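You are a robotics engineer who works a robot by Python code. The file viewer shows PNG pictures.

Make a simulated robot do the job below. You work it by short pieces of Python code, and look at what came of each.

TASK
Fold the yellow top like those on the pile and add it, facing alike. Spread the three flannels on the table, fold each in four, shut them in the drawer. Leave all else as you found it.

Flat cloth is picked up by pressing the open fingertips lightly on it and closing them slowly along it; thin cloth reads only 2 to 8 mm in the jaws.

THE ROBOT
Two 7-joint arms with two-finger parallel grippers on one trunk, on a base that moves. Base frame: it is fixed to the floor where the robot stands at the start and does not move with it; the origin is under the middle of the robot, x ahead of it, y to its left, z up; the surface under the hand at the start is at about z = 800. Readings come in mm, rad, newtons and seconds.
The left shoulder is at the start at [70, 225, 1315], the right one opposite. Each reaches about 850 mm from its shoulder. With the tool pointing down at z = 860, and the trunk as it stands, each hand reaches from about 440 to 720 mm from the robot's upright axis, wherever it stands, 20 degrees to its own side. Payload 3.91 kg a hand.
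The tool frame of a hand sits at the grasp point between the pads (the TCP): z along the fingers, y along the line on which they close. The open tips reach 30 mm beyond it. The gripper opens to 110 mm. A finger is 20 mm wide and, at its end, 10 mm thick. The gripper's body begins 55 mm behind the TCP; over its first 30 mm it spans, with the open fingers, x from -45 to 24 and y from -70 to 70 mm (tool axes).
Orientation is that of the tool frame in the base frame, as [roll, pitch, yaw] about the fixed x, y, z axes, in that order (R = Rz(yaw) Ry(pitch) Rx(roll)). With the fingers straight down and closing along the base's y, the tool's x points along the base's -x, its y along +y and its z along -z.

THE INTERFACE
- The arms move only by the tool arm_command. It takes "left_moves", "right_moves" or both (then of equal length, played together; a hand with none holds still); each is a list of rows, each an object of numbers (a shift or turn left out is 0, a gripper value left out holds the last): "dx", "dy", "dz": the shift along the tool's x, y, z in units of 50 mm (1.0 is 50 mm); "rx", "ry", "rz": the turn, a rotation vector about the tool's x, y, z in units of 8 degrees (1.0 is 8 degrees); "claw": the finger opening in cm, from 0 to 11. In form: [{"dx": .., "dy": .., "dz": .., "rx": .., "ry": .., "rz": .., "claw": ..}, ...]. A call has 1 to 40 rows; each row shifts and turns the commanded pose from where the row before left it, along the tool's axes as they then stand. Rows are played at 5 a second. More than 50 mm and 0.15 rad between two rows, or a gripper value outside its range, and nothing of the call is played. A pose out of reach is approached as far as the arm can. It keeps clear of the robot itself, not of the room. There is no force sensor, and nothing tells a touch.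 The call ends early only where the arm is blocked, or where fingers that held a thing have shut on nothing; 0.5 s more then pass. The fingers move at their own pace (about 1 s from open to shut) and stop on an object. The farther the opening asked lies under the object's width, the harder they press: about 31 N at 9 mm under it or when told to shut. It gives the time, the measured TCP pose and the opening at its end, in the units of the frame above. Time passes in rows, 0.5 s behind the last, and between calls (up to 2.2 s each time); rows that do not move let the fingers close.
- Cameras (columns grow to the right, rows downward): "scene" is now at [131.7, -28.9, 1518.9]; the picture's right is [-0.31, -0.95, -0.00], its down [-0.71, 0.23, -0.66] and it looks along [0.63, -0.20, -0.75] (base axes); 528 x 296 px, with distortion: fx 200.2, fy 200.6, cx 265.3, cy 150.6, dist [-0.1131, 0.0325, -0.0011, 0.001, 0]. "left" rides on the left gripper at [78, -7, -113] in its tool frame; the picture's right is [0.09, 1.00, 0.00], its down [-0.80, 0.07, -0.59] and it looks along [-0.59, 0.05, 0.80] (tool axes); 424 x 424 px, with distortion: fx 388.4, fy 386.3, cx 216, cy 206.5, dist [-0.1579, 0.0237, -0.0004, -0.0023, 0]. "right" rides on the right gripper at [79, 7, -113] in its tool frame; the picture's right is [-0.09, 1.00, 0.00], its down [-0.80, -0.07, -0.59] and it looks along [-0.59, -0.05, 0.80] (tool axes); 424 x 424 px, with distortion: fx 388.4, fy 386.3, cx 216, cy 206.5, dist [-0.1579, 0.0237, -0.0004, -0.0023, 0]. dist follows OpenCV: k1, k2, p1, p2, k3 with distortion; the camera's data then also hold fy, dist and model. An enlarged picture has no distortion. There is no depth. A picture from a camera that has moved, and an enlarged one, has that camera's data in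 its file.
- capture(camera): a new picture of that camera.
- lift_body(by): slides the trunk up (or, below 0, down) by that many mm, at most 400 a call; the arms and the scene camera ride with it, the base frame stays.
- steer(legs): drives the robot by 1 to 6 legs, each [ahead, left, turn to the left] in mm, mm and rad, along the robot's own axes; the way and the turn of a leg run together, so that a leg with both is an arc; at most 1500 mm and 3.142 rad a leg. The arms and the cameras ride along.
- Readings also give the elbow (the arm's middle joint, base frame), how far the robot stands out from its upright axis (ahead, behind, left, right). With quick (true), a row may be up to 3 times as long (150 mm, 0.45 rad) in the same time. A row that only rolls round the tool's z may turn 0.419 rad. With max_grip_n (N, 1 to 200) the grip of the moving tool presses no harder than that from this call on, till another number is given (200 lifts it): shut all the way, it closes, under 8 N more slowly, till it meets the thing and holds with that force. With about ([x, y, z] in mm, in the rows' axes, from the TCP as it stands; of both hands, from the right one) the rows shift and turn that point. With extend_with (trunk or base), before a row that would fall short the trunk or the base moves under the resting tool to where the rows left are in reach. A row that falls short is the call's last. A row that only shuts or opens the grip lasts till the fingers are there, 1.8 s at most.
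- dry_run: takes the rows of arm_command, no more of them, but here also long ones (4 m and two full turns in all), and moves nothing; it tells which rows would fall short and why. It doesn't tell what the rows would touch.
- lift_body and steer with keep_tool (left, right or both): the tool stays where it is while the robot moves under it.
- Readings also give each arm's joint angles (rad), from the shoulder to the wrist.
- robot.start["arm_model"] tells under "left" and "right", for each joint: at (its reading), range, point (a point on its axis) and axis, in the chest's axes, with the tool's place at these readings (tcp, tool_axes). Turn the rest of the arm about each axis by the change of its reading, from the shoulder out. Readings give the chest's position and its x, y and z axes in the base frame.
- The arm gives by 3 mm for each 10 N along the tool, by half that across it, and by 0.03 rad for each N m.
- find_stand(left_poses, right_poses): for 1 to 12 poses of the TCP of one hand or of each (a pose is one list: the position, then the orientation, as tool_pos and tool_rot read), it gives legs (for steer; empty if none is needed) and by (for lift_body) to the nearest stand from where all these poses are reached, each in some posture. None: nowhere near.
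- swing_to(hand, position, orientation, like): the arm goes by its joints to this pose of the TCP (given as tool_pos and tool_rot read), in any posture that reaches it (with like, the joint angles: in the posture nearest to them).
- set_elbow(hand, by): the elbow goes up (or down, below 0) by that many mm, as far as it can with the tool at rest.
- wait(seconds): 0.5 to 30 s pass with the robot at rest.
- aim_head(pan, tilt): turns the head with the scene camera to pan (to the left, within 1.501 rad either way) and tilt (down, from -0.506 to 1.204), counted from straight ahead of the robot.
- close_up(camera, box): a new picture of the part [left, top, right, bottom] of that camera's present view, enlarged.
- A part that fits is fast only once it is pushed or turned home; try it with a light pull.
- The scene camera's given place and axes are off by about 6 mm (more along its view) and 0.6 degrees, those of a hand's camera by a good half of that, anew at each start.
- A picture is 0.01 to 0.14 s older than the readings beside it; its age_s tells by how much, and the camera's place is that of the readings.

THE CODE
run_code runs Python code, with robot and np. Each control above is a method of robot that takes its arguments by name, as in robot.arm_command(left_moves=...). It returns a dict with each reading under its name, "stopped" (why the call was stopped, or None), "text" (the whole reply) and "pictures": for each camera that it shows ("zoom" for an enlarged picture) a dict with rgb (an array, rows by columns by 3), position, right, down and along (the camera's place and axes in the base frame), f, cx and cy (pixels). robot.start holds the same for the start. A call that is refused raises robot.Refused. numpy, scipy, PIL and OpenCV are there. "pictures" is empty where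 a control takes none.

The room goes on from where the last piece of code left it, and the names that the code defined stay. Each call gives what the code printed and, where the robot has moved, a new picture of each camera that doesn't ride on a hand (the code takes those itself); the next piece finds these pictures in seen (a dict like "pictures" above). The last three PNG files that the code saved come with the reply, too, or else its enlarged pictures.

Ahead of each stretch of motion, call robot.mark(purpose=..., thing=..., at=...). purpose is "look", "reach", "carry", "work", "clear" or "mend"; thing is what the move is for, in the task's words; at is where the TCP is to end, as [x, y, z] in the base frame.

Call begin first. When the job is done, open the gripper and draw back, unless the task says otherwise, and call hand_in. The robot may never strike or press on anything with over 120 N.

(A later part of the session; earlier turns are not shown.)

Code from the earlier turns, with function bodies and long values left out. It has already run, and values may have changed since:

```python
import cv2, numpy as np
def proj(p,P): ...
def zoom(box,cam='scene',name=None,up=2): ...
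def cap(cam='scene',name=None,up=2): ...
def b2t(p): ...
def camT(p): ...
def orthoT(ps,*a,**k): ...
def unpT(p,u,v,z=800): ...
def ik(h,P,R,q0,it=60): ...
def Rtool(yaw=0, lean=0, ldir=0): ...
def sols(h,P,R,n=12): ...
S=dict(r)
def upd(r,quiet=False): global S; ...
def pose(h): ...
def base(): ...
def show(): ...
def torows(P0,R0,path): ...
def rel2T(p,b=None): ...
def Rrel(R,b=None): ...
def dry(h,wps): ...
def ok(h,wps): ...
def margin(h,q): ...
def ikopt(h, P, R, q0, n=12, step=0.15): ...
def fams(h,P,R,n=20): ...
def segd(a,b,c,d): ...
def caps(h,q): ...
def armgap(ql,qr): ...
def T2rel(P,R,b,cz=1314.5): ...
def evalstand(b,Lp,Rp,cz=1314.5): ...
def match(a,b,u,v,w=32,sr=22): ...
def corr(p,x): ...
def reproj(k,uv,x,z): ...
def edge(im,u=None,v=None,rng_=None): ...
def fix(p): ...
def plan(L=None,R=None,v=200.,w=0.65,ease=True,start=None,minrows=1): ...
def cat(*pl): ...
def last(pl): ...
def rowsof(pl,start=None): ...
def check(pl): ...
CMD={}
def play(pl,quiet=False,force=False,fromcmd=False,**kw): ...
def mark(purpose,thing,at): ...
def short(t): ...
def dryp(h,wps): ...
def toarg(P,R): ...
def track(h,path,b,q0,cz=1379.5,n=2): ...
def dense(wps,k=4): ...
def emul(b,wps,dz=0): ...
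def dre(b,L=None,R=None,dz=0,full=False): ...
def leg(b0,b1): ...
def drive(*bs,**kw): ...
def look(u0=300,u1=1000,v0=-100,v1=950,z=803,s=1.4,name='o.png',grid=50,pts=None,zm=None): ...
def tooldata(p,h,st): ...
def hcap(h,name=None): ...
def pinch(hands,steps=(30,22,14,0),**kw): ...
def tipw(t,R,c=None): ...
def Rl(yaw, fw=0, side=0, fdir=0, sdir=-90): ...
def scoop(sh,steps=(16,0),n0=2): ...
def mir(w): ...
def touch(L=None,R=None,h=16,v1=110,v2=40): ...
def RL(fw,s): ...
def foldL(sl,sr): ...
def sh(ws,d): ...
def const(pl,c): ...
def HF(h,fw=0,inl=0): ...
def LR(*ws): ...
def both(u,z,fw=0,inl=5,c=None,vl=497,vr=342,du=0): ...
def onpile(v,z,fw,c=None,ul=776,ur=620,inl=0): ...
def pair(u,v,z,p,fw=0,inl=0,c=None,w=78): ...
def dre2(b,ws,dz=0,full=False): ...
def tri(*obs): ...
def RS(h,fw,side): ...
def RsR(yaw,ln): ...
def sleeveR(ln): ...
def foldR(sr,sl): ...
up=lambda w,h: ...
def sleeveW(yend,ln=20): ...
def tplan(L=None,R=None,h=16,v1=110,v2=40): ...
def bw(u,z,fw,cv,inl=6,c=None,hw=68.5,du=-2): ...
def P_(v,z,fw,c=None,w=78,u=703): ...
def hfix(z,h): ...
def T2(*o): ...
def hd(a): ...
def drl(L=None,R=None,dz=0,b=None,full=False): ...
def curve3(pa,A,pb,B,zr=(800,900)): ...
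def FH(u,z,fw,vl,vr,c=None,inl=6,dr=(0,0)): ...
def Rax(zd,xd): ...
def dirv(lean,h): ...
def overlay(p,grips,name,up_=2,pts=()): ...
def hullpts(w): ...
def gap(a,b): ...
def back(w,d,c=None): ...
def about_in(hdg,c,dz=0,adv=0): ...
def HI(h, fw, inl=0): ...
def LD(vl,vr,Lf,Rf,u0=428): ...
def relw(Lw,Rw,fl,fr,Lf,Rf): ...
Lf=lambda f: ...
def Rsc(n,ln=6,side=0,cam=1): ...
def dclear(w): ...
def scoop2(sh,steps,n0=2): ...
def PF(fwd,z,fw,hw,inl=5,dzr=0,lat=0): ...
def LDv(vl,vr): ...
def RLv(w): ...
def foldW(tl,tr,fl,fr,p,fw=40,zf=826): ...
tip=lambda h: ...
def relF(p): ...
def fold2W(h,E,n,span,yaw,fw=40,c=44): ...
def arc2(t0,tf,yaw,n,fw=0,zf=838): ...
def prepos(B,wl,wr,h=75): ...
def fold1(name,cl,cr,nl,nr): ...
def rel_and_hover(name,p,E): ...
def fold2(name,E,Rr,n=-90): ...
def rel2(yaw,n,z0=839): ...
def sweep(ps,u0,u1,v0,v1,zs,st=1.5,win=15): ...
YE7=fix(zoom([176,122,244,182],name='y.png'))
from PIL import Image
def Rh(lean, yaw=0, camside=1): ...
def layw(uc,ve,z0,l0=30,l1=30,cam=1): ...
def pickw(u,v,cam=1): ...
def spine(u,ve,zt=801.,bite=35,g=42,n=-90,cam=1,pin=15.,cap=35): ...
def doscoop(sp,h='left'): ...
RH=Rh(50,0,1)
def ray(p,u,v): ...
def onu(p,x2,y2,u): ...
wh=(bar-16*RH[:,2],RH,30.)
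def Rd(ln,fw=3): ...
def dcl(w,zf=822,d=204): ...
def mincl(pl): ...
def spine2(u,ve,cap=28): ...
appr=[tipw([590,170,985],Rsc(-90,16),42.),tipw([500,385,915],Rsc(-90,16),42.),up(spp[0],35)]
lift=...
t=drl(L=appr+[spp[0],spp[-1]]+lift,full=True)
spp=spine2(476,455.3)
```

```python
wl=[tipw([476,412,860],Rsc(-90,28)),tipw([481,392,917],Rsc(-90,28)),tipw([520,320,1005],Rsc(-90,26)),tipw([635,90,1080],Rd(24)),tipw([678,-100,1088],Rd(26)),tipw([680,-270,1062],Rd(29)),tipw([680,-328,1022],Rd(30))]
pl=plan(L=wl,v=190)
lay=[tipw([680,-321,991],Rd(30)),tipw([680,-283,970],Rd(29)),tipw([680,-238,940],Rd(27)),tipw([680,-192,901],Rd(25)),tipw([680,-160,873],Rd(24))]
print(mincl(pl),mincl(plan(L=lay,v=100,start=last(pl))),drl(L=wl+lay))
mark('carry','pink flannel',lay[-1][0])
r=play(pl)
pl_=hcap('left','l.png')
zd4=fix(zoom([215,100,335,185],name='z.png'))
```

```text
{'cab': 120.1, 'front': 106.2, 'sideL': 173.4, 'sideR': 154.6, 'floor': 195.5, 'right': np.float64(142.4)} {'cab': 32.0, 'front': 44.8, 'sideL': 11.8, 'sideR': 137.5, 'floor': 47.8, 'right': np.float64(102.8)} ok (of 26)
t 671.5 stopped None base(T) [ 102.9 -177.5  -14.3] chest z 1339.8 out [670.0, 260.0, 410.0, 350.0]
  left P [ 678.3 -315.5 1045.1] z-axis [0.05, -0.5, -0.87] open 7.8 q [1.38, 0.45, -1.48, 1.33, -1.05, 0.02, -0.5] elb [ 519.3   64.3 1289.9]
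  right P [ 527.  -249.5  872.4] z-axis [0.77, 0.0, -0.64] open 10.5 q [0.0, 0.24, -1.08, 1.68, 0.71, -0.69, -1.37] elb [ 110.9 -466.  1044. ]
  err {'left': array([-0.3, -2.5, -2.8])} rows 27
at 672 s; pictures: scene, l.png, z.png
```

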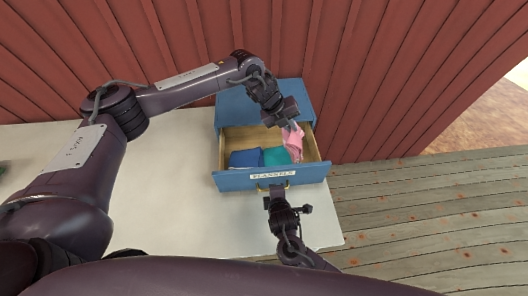

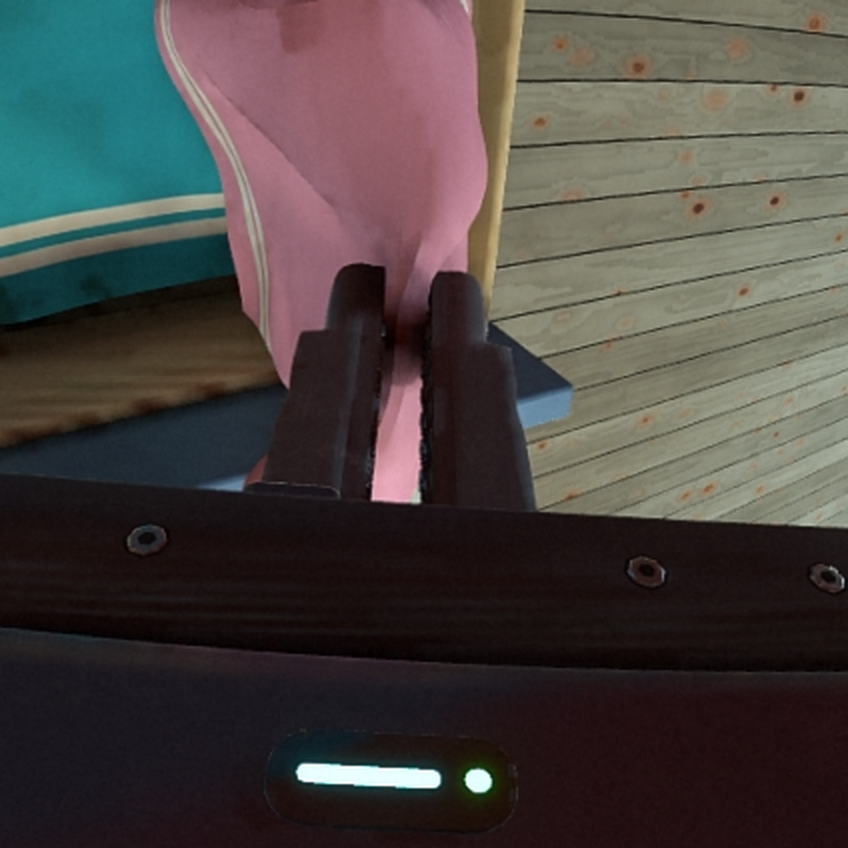

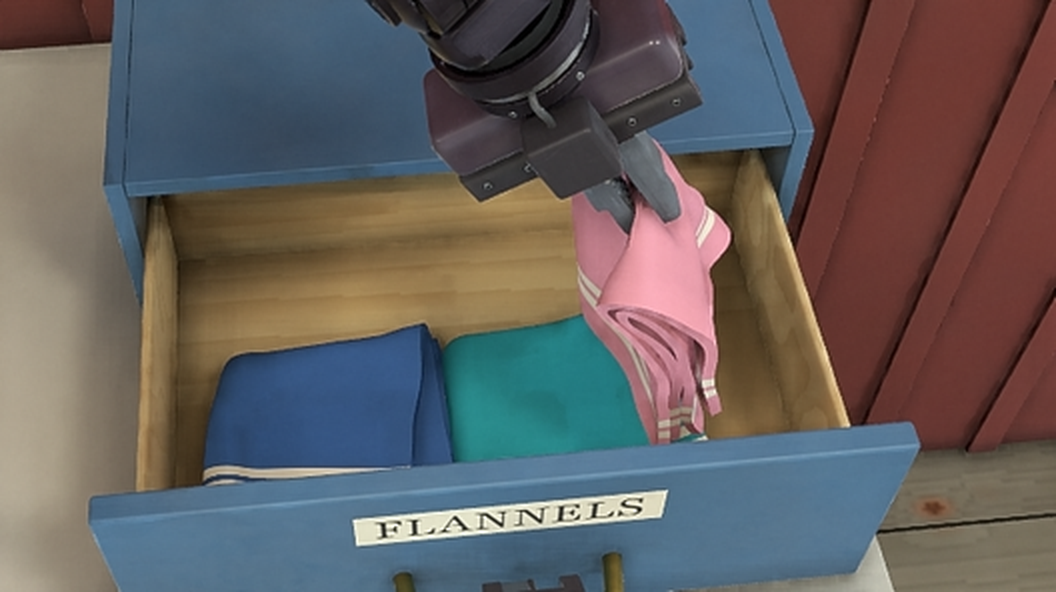

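```python
zd5=fix(zoom([215,100,335,185],name='z1.png'))
lay=[tipw([680,-298,990],Rd(30)),tipw([680,-268,966],Rd(29)),tipw([680,-230,936],Rd(27)),tipw([680,-192,900],Rd(25)),tipw([680,-163,873],Rd(24))]
r=play(plan(L=lay,v=100))
pl_=hcap('left','l.png')
zd4=fix(zoom([205,110,325,190],name='z.png'))
```

```text
t 674.7 stopped None base(T) [ 102.9 -177.5  -14.3] chest z 1339.8 out [630.0, 260.0, 480.0, 350.0]
  left P [ 677.8 -150.8  899.9] z-axis [0.05, -0.41, -0.91] open 7.4 q [1.16, 0.74, -1.59, 1.36, -0.87, 0.03, -0.79] elb [ 480.3  153.  1247. ]
  right P [ 527.  -249.5  872.4] z-axis [0.77, 0.0, -0.64] open 10.5 q [0.0, 0.24, -1.08, 1.68, 0.71, -0.69, -1.37] elb [ 111.2 -467.  1044. ]
  err {'left': array([-0.8, -0. , -0.5])} rows 13
at 675 s; pictures: scene, z1.png, l.png, z.png
```

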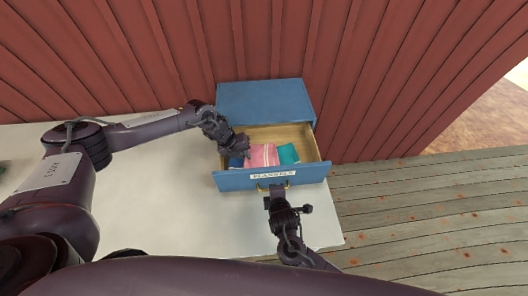

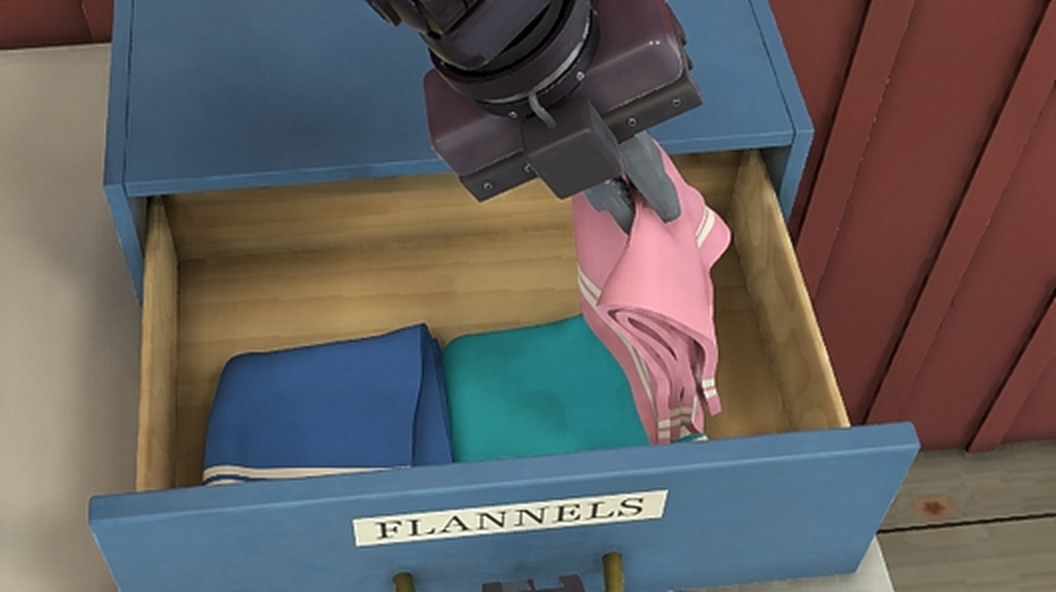

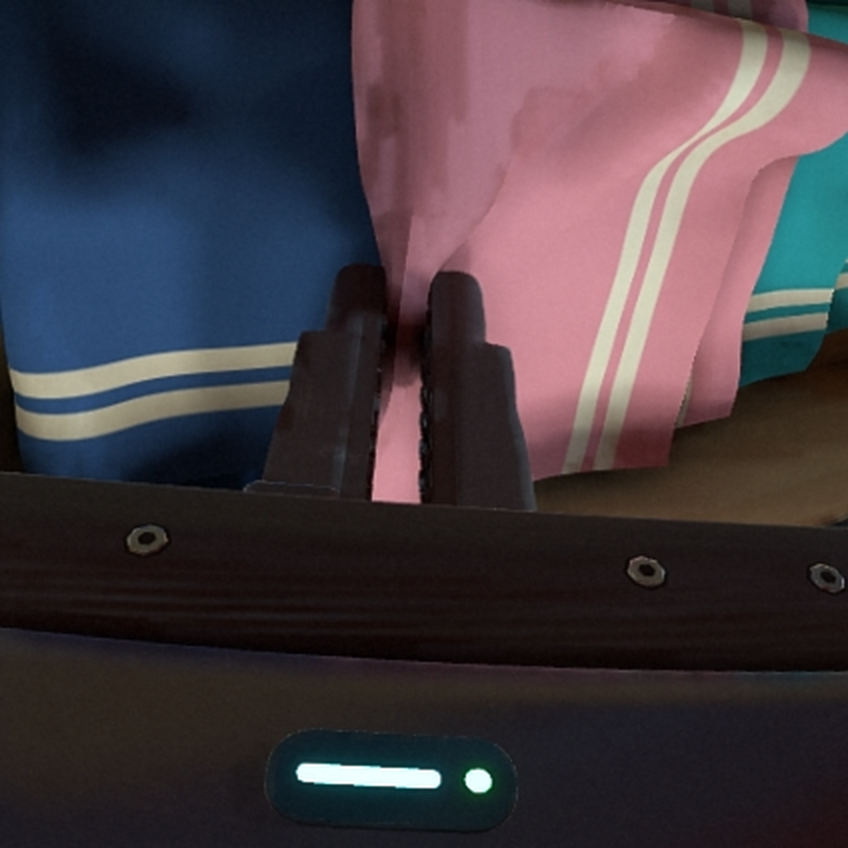

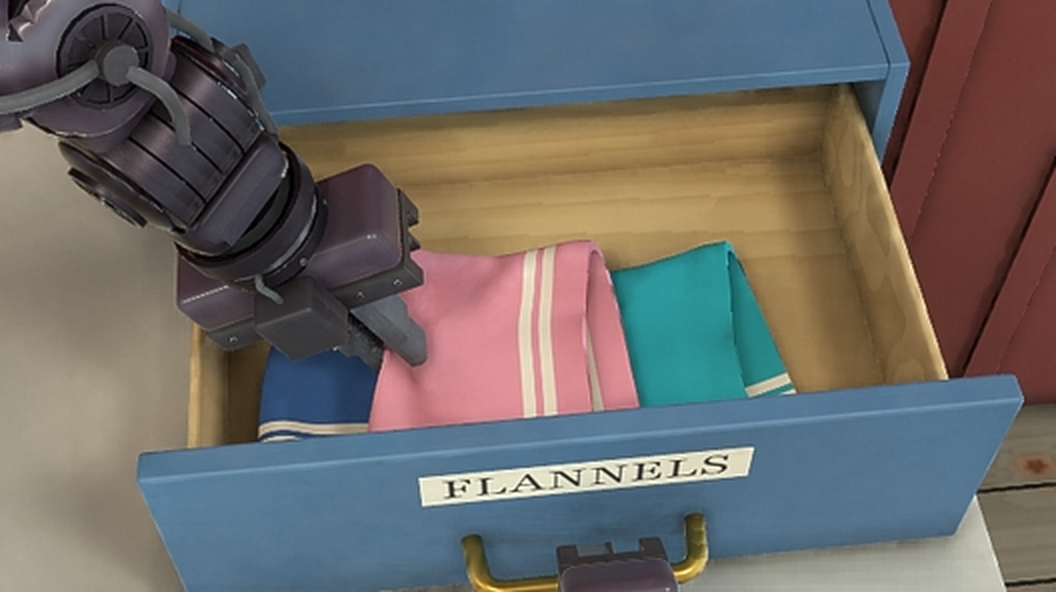

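```python
t0=tip('left')
b=plan(L=[tipw(t0+[0,1,4],Rd(23),22.),tipw(t0+[0,4,10],Rd(22),40.)],v=40,ease=False,minrows=3)
c=plan(L=[tipw([680,-140,920],Rd(20),40.),tipw([672,-110,995],Rd(17),42.)],v=150,start=last(b))
pl=cat(b,{'left':b['left'][-1:]},c)
print(mincl(pl),short(check(pl)))
if mincl(pl)['sideL']>=3:
    mark('clear','pink flannel',pl['left'][-1][0])
    r=play(pl)
    pl_=hcap('left','l.png')
    zd4=fix(zoom([215,125,315,185],name='z.png'))
```

```text
{'cab': 36.0, 'front': 44.2, 'sideL': 16.3, 'sideR': 248.6, 'floor': 48.9, 'right': np.float64(102.0)} ok
t 677.2 stopped None base(T) [ 102.9 -177.5  -14.3] chest z 1339.8 out [620.0, 260.0, 520.0, 350.0]
  left P [ 671.2 -100.6 1023.8] z-axis [0.04, -0.29, -0.96] open 42.5 q [1.41, 0.91, -1.54, 1.61, -1.21, 0.03, -0.65] elb [ 471.5  193.  1309. ]
  right P [ 527.  -249.5  872.4] z-axis [0.77, 0.0, -0.64] open 10.5 q [0.0, 0.24, -1.08, 1.68, 0.71, -0.69, -1.37] elb [ 111.2 -467.  1044. ]
  err {'left': array([0.7, 0.6, 0.2])} rows 10
at 677 s; pictures: scene, l.png, z.png
```

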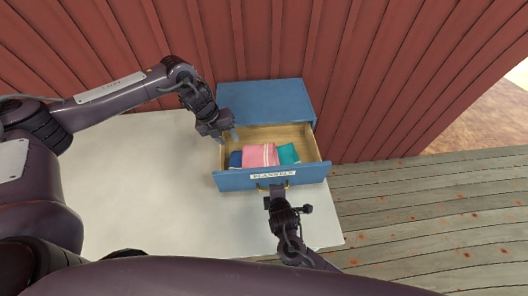

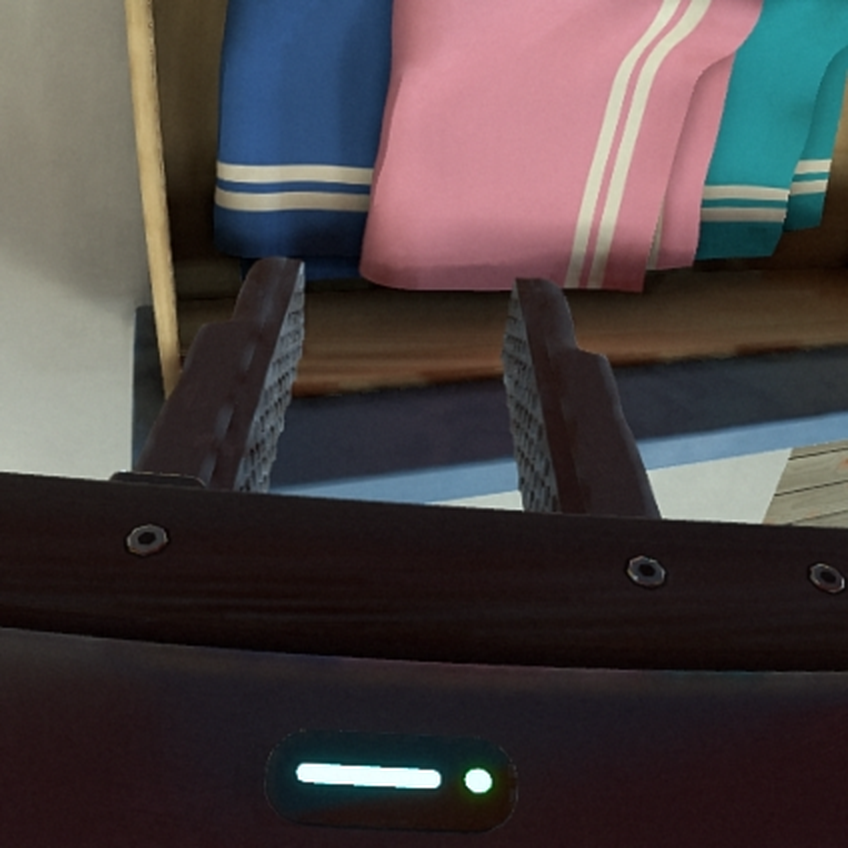

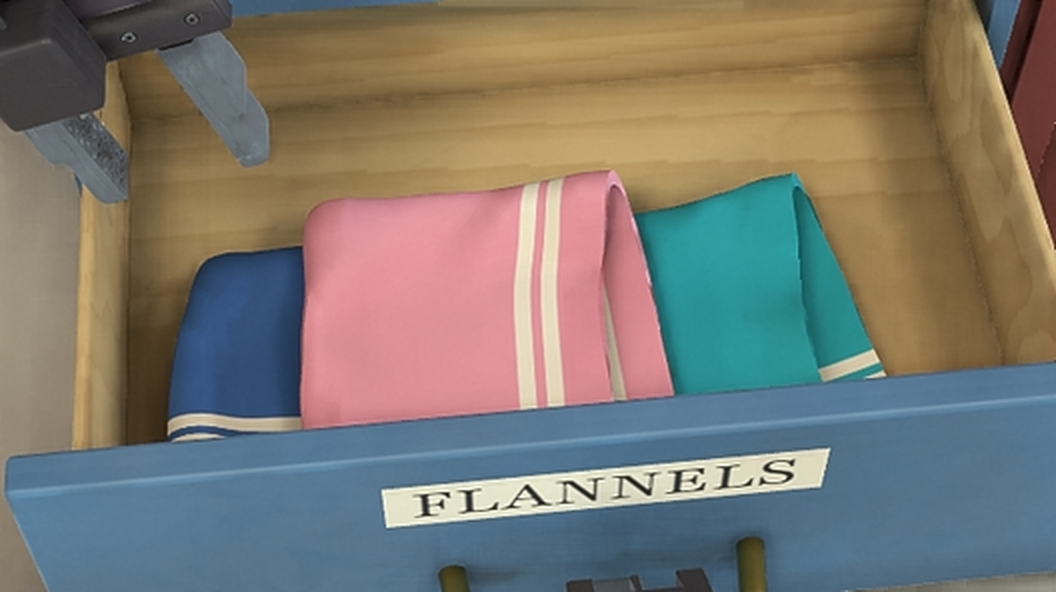

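```python
home=(wh[0]+[2.5,0,0],RH,None)
restL=tipw([540,70,1010],Rsc(-95,12),70.)
pl=plan(L=[restL],R=[home],v=85)
print(short(check(pl)),min(gap((a[0],a[1],a[2]),(b[0],b[1],10)) for a,b in zip(pl['left'],pl['right'])))
mark('work','drawer',home[0])
r=play(pl)
pr6=hcap('right','r.png')
zd6=fix(zoom([190,60,370,170],name='z.png'))
print(pose('right')[0],wh[0])
```

```text
ok 126.0485088019941
t 681.2 stopped None base(T) [ 102.8 -177.5  -14.3] chest z 1339.8 out [660.0, 260.0, 590.0, 280.0]
  left P [ 540.    74.9 1038.7] z-axis [-0.01, -0.21, -0.98] open 69.4 q [1.36, 1.56, -1.51, 2.09, -1.31, 0.09, -0.88] elb [ 321.1  308.4 1337. ]
  right P [ 729.9 -249.3  872.6] z-axis [0.76, 0.0, -0.64] open 10.5 q [0.46, -0.13, -0.82, 0.96, 0.29, -0.61, -1.18] elb [ 266.5 -395.9 1081. ]
  err {'left': array([-0.5, -1.3, -0.6]), 'right': array([-3.4, -0.3,  0.5])} rows 15
[ 729.9 -249.3  872.6] [ 730.7 -249.   872.1]
at 681 s; pictures: scene, r.png, z.png
```

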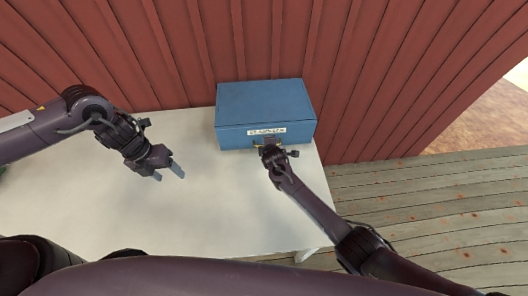

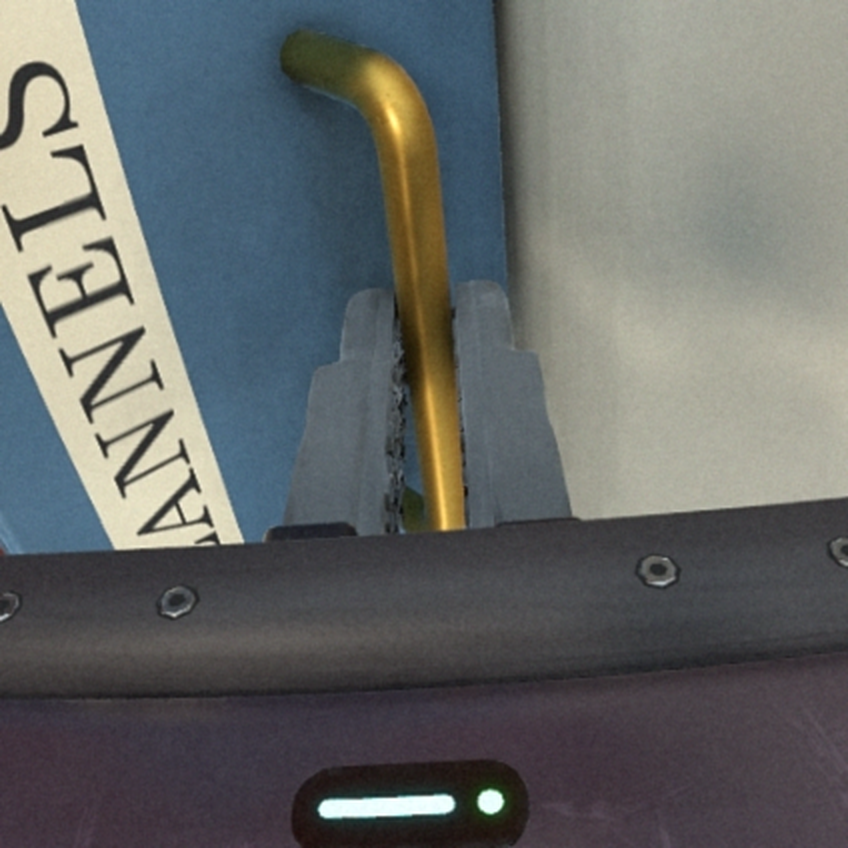

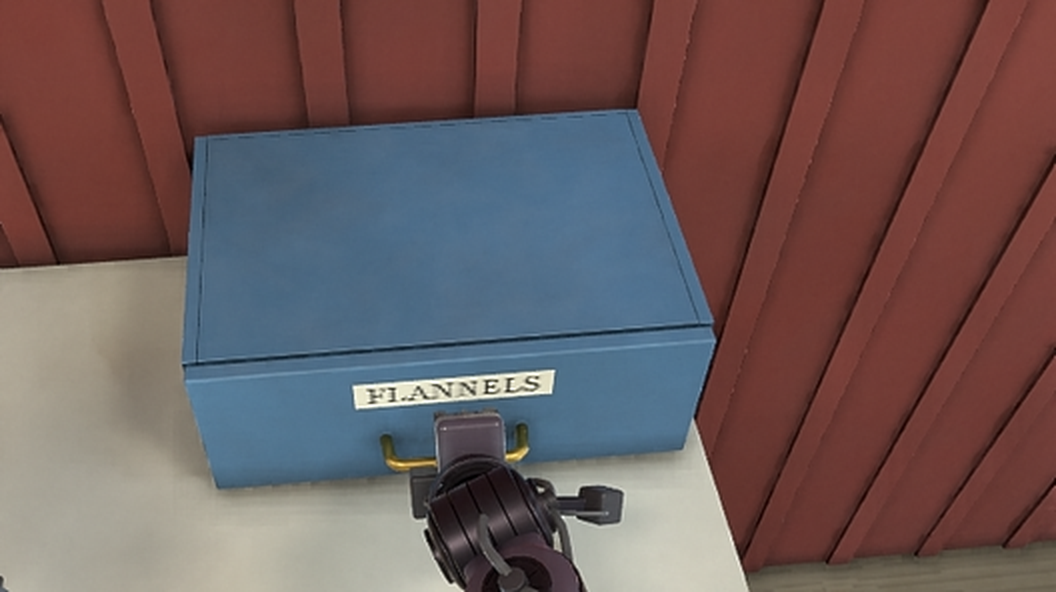

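```python
st={'right':(CMD['right'][0],CMD['right'][1],0.)}
o={'right':[(wh[0]-[0.5,0,0],RH,27.)]*4}
c=plan(R=[back(wh,45,28.),back(wh,110,50.),tipw([520,-330,960],Rh(30,-8,1),70.)],v=170,start=last(o))
pl=cat(o,c)
mark('clear','drawer handle',pl['right'][-1][0])
r=play(pl,fromcmd=True)
zd7=fix(zoom([190,60,370,170],name='z.png'))
mark('look','pile with the yellow top',pose('left')[0])
r=robot.aim_head(pan=0.8,tilt=0.8);upd(r)
p=cap('scene');Image.fromarray(p['rgb']).resize((1584,888),Image.LANCZOS).save('s.png')
uv=proj(camT(fix(p)),np.array([690,1055,870.]));print(uv)
zoom([uv[0]-44,uv[1]-25,uv[0]+44,uv[1]+25],name='y.png')
```

```text
t 684.5 stopped None base(T) [ 102.9 -177.5  -14.3] chest z 1339.6 out [480.0, 260.0, 590.0, 400.0]
  left P [ 540.8   75.1 1038.5] z-axis [-0.01, -0.21, -0.98] open 69.4 q [1.36, 1.56, -1.5, 2.09, -1.31, 0.09, -0.88] elb [ 320.2  308.2 1336. ]
  right P [ 503.5 -328.   985.2] z-axis [0.49, -0.07, -0.87] open 68.6 q [0.2, 0.41, -1.01, 2.09, 0.78, -1.51, -1.39] elb [ 152.6 -529.6 1065. ]
  err {'right': array([-1.6, -0.1, -0.8])} rows 14
t 685.9 stopped None base(T) [ 102.9 -177.5  -14.3] chest z 1339.6 out [480.0, 260.0, 590.0, 400.0]
  left P [ 540.8   75.  1038.4] z-axis [-0.01, -0.21, -0.98] open 69.4 q [1.36, 1.56, -1.5, 2.09, -1.31, 0.09, -0.88] elb [ 320.2  308.2 1336. ]
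  right P [ 503.9 -327.9  985.1] z-axis [0.49, -0.07, -0.87] open 68.6 q [0.2, 0.41, -1.01, 2.09, 0.78, -1.51, -1.39] elb [ 153.6 -529.4 1066. ]
[142.4 110. ]
at 686 s; pictures: scene, z.png, s.png, y.png
```

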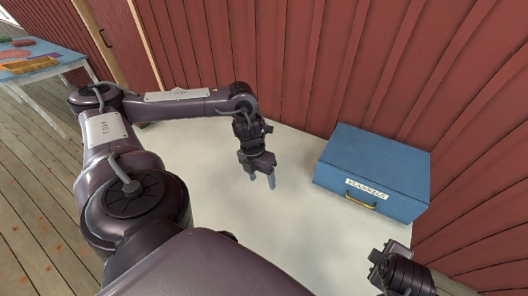

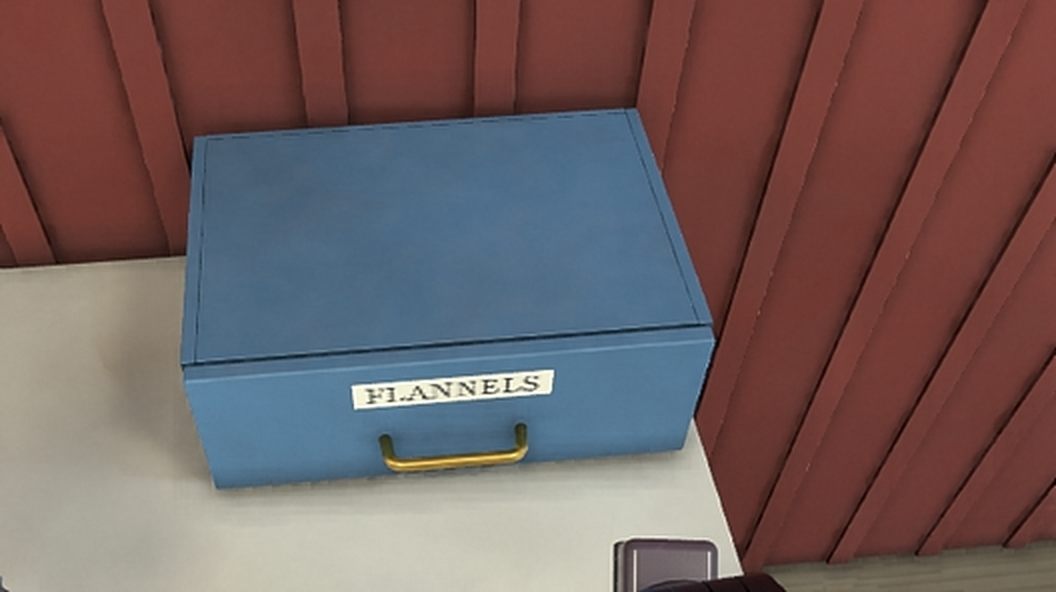

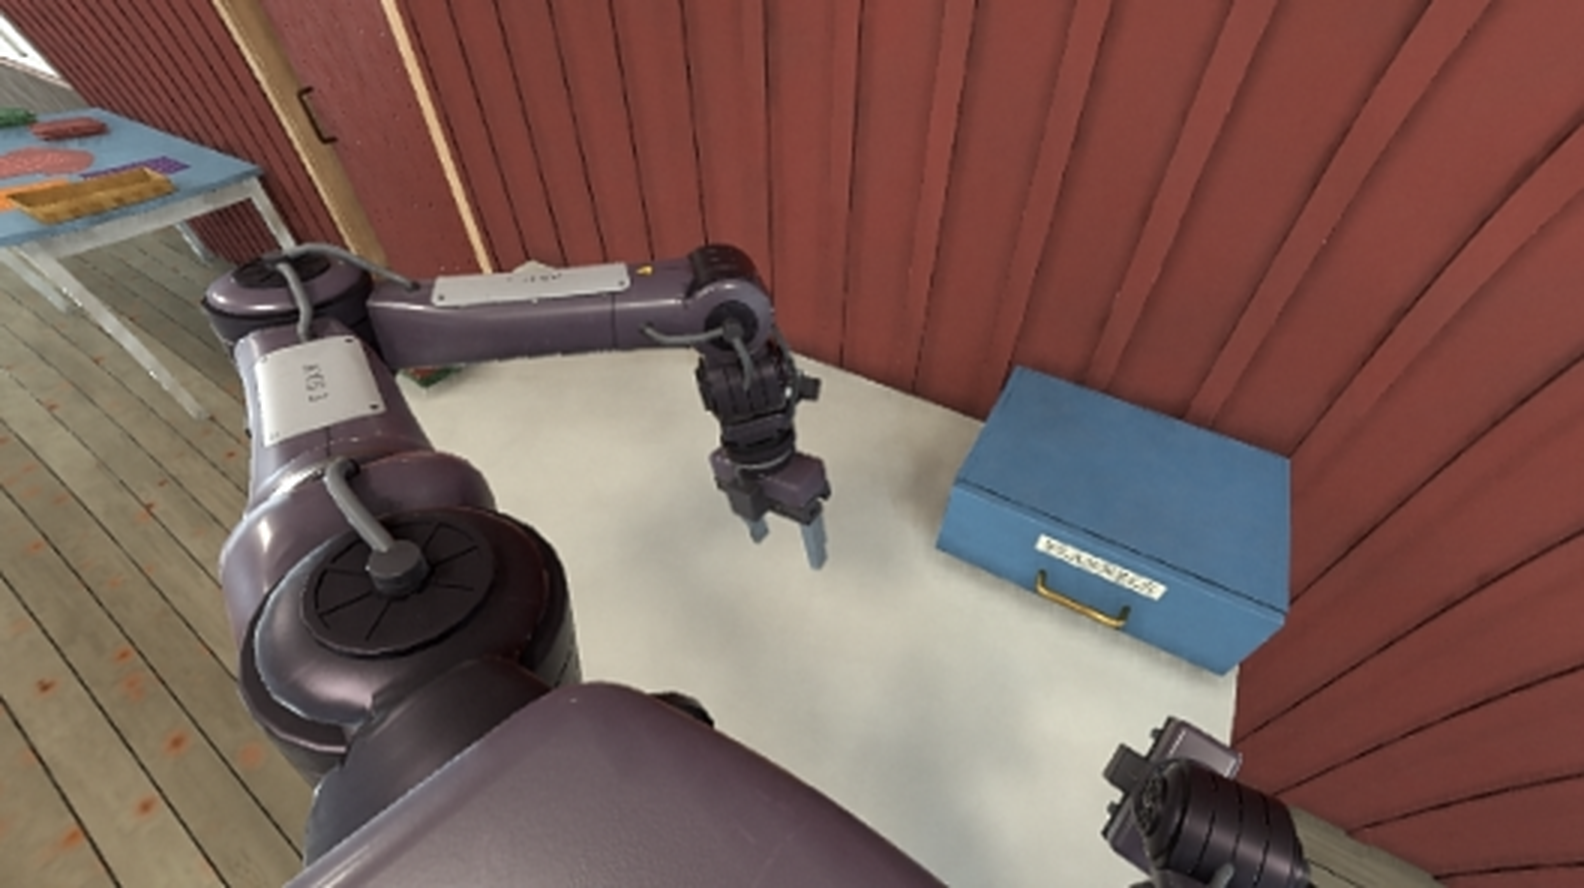

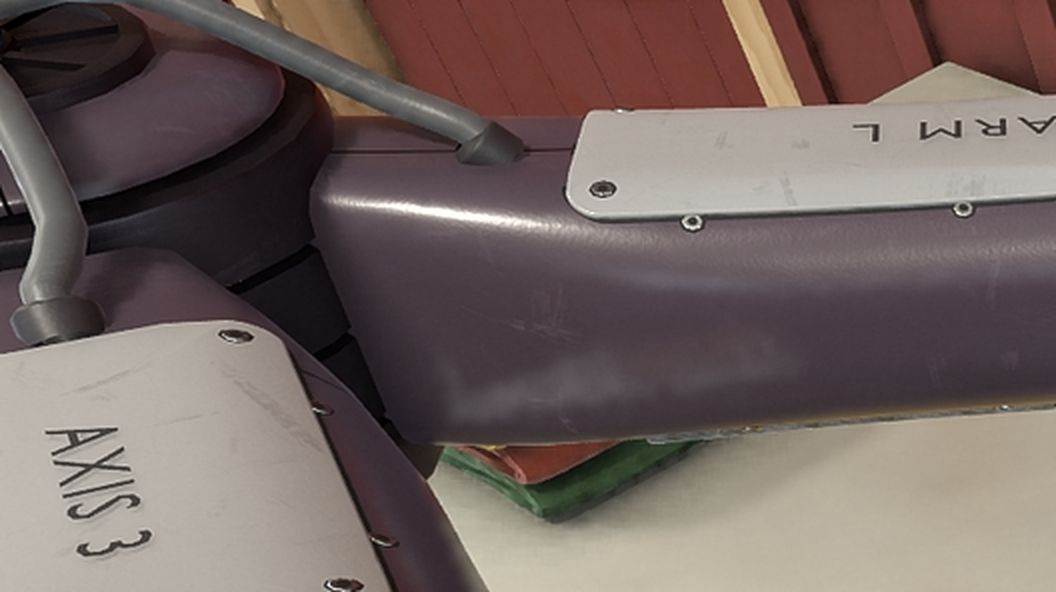

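```python
mark('look','pile with the yellow top',pose('left')[0])
r=robot.set_elbow(hand='left',by=-130);upd(r)
p=cap('scene');uv=proj(camT(fix(p)),np.array([690,1055,870.]))
YF=fix(zoom([uv[0]-44,uv[1]-25,uv[0]+44,uv[1]+25],name='y.png'))
```

```text
t 688.8 stopped None base(T) [ 102.9 -177.5  -14.3] chest z 1339.2 out [480.0, 260.0, 590.0, 400.0]
  left P [ 540.8   75.  1038.5] z-axis [-0.01, -0.21, -0.98] open 69.4 q [1.32, 1.56, -1.46, 2.09, -1.31, 0.09, -0.88] elb [ 321.1  308.4 1336. ]
  right P [ 504.  -327.8  985.2] z-axis [0.49, -0.07, -0.87] open 68.6 q [0.2, 0.41, -1.01, 2.09, 0.78, -1.51, -1.39] elb [ 153.8 -530.3 1065. ]
at 689 s; pictures: scene, y.png
```

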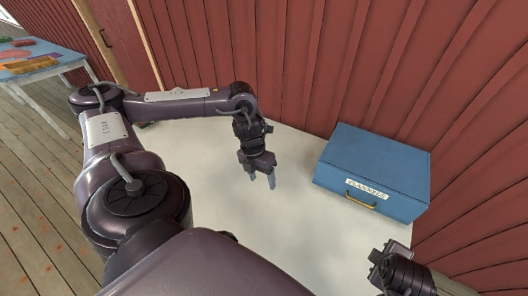

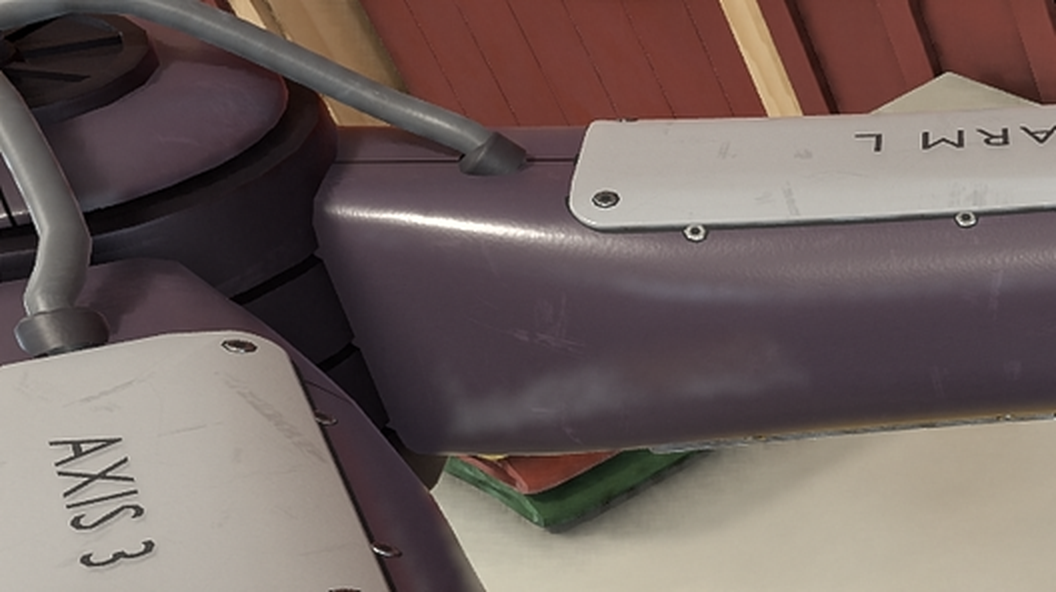

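```python
restL=tipw([500,-110,900],Rsc(-100,8),70.)
pl=plan(L=[restL],v=180)
rr=(pose('right')[0],pose('right')[1],70)
print(short(check(pl)),min(gap((a[0],a[1],70),rr) for a in pl['left']))
mark('look','pile with the yellow top',restL[0])
r=play(pl)
p=cap('scene');uv=proj(camT(fix(p)),np.array([690,1055,870.]))
YF=fix(zoom([uv[0]-44,uv[1]-25,uv[0]+44,uv[1]+25],name='y.png'))
```

```text
ok 114.26471546276646
t 690.8 stopped None base(T) [ 102.9 -177.5  -14.3] chest z 1338.5 out [480.0, 260.0, 520.0, 400.0]
  left P [ 500.2 -105.8  929.2] z-axis [-0.03, -0.14, -0.99] open 69.4 q [1.16, 0.94, -1.62, 2.02, -1.19, -0.31, -0.52] elb [ 452.6  204.2 1261. ]
  right P [ 503.8 -328.2  985. ] z-axis [0.49, -0.07, -0.87] open 68.6 q [0.21, 0.41, -1.02, 2.09, 0.78, -1.52, -1.38] elb [ 155.  -531.1 1064.9]
  err {'left': array([-0.5,  0.1, -0.5])} rows 8
at 691 s; pictures: scene, y.png
```

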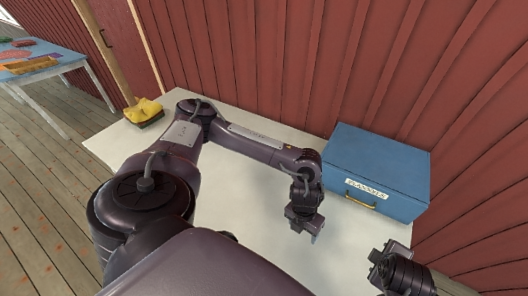

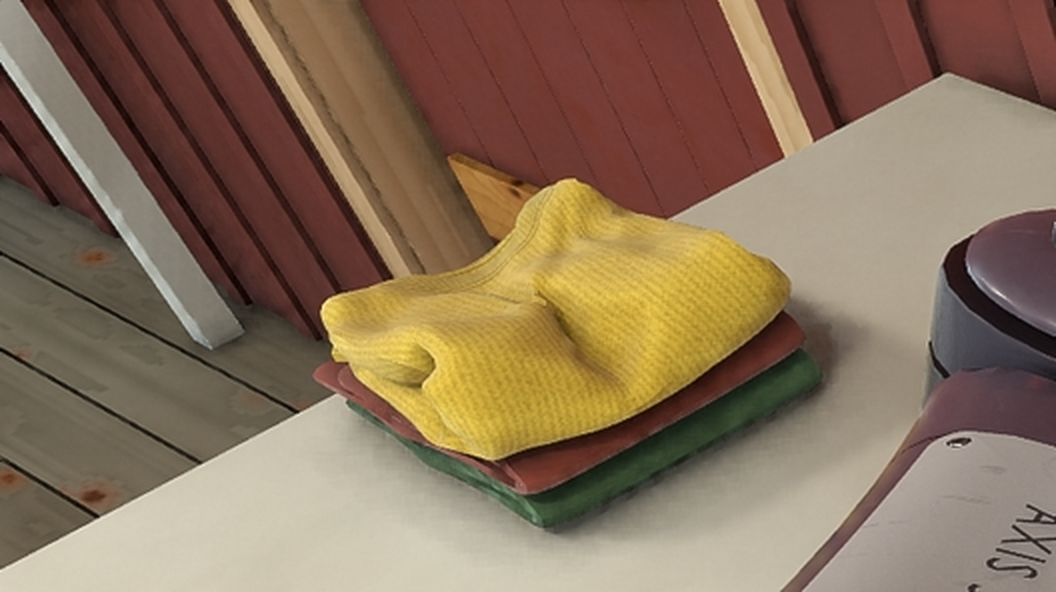

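```python
yy=np.array(Image.open('y.png'))
for k in ['YE5','YE6','YE7']:
    p=globals()[k];print(k,b2t(p['position']),p['rgb'].shape)
im=Image.new('RGB',(1056,592*2))
for i,k in enumerate(['YE6','YE7']):
    a=globals()[k]['rgb'];im.paste(Image.fromarray(a).resize((a.shape[1]*2,a.shape[0]*2),Image.LANCZOS),(0,592*i))
im.save('cmp.png')
for nm,(x,y,z) in dict(red_nr=(528,490,845),red_fr=(804,338,845),red_nl=(314,374,845),green_nr=(545,527,805),green_fr=(821,383,805),yel_nr=(497,458,855),yel_fr=(789,295,865),yel_nl=(335,350,855)).items():
    print(nm,unpT(YF,x/2,y/2,z))
```

```text
YE5 [ 229.4  442.7 1534.9] (296, 528, 3)
YE6 [ 236.5  771.  1534.9] (296, 528, 3)
YE7 [ 231.7  769.6 1535.3] (296, 528, 3)
red_nr [597.6 960.9 845. ]
red_fr [769.7 952.4 845. ]
red_nl [ 599.7 1165.1  845. ]
green_nr [603.5 985.1 805. ]
green_fr [774.7 966.1 805. ]
yel_nr [600.6 985.1 855. ]
yel_fr [778.7 965.5 865. ]
yel_nl [ 614.2 1159.2  855. ]
at 691 s; pictures: cmp.png
```

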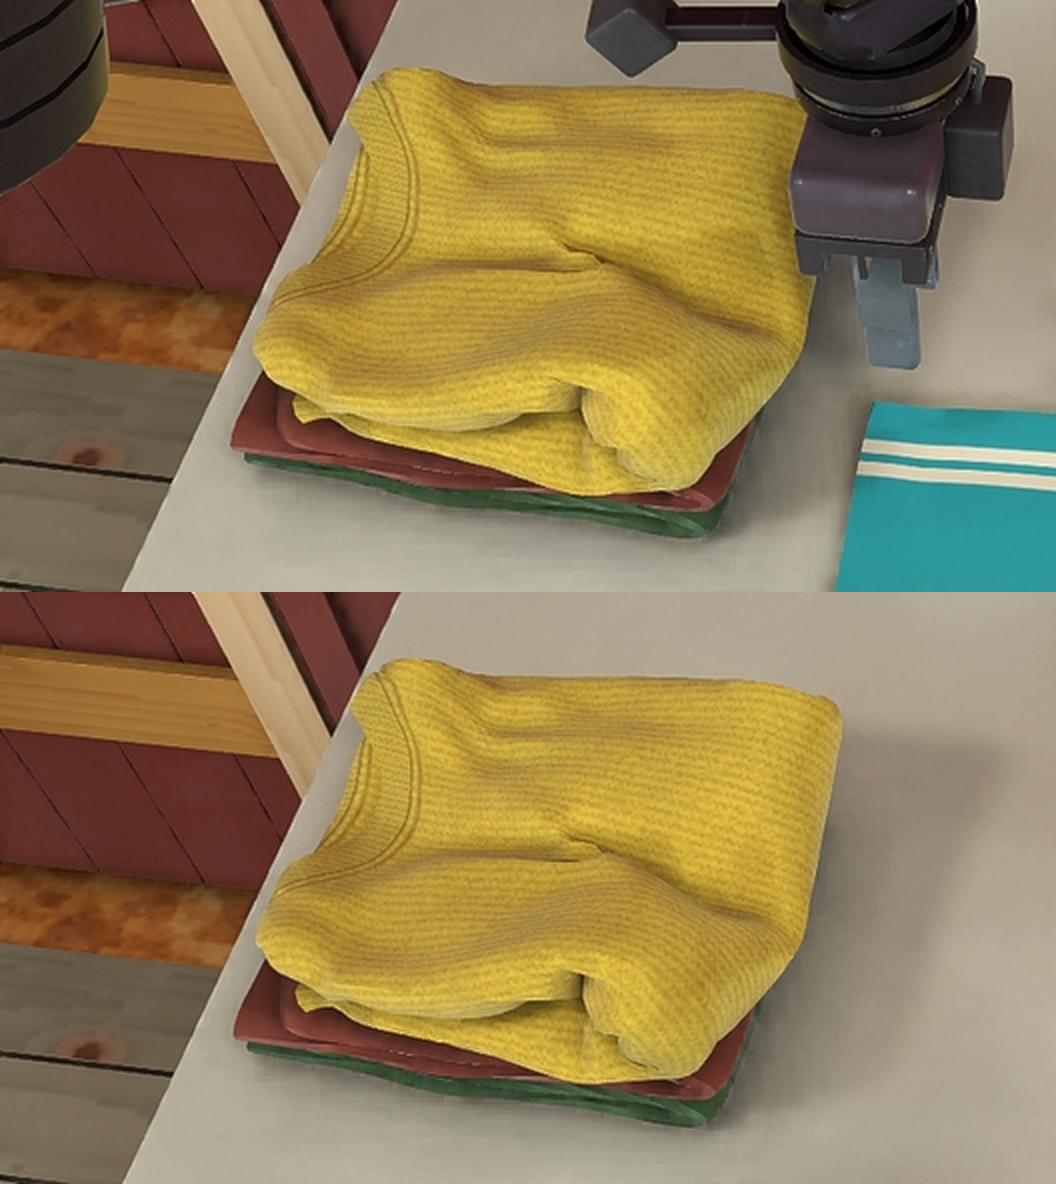

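```python
for nm,(a,b) in dict(pleat=((541,299),(592,254)),shoulder_far=((570,183),(412,72)),shoulder_near=((330,303),(266,338)),notch=((432,357),(580,383)),red_nl=((314,375),(235,440)),red_nr=((528,487),(715,497))).items():
    print(nm,T2((YF,*a),(YE7,*b)))
```

```text
pleat (array([ 679.6, 1033.1,  894.5]), [0.5, 0.5])
shoulder_far (array([ 771.6, 1144.5,  888.3]), [0.1, 0.1])
shoulder_near (array([ 626.5, 1158.5,  881.5]), [1.6, 1.6])
notch (array([ 609.7, 1015.8,  904.6]), [0.6, 0.6])
red_nl (array([ 603.4, 1178.5,  837.3]), [0.1, 0.1])
red_nr (array([601.6, 969.9, 840.9]), [0.2, 0.2])
at 691 s; pictures: none, as the robot has not moved
```

Request:
hand_in()

```text
Handed in.
```

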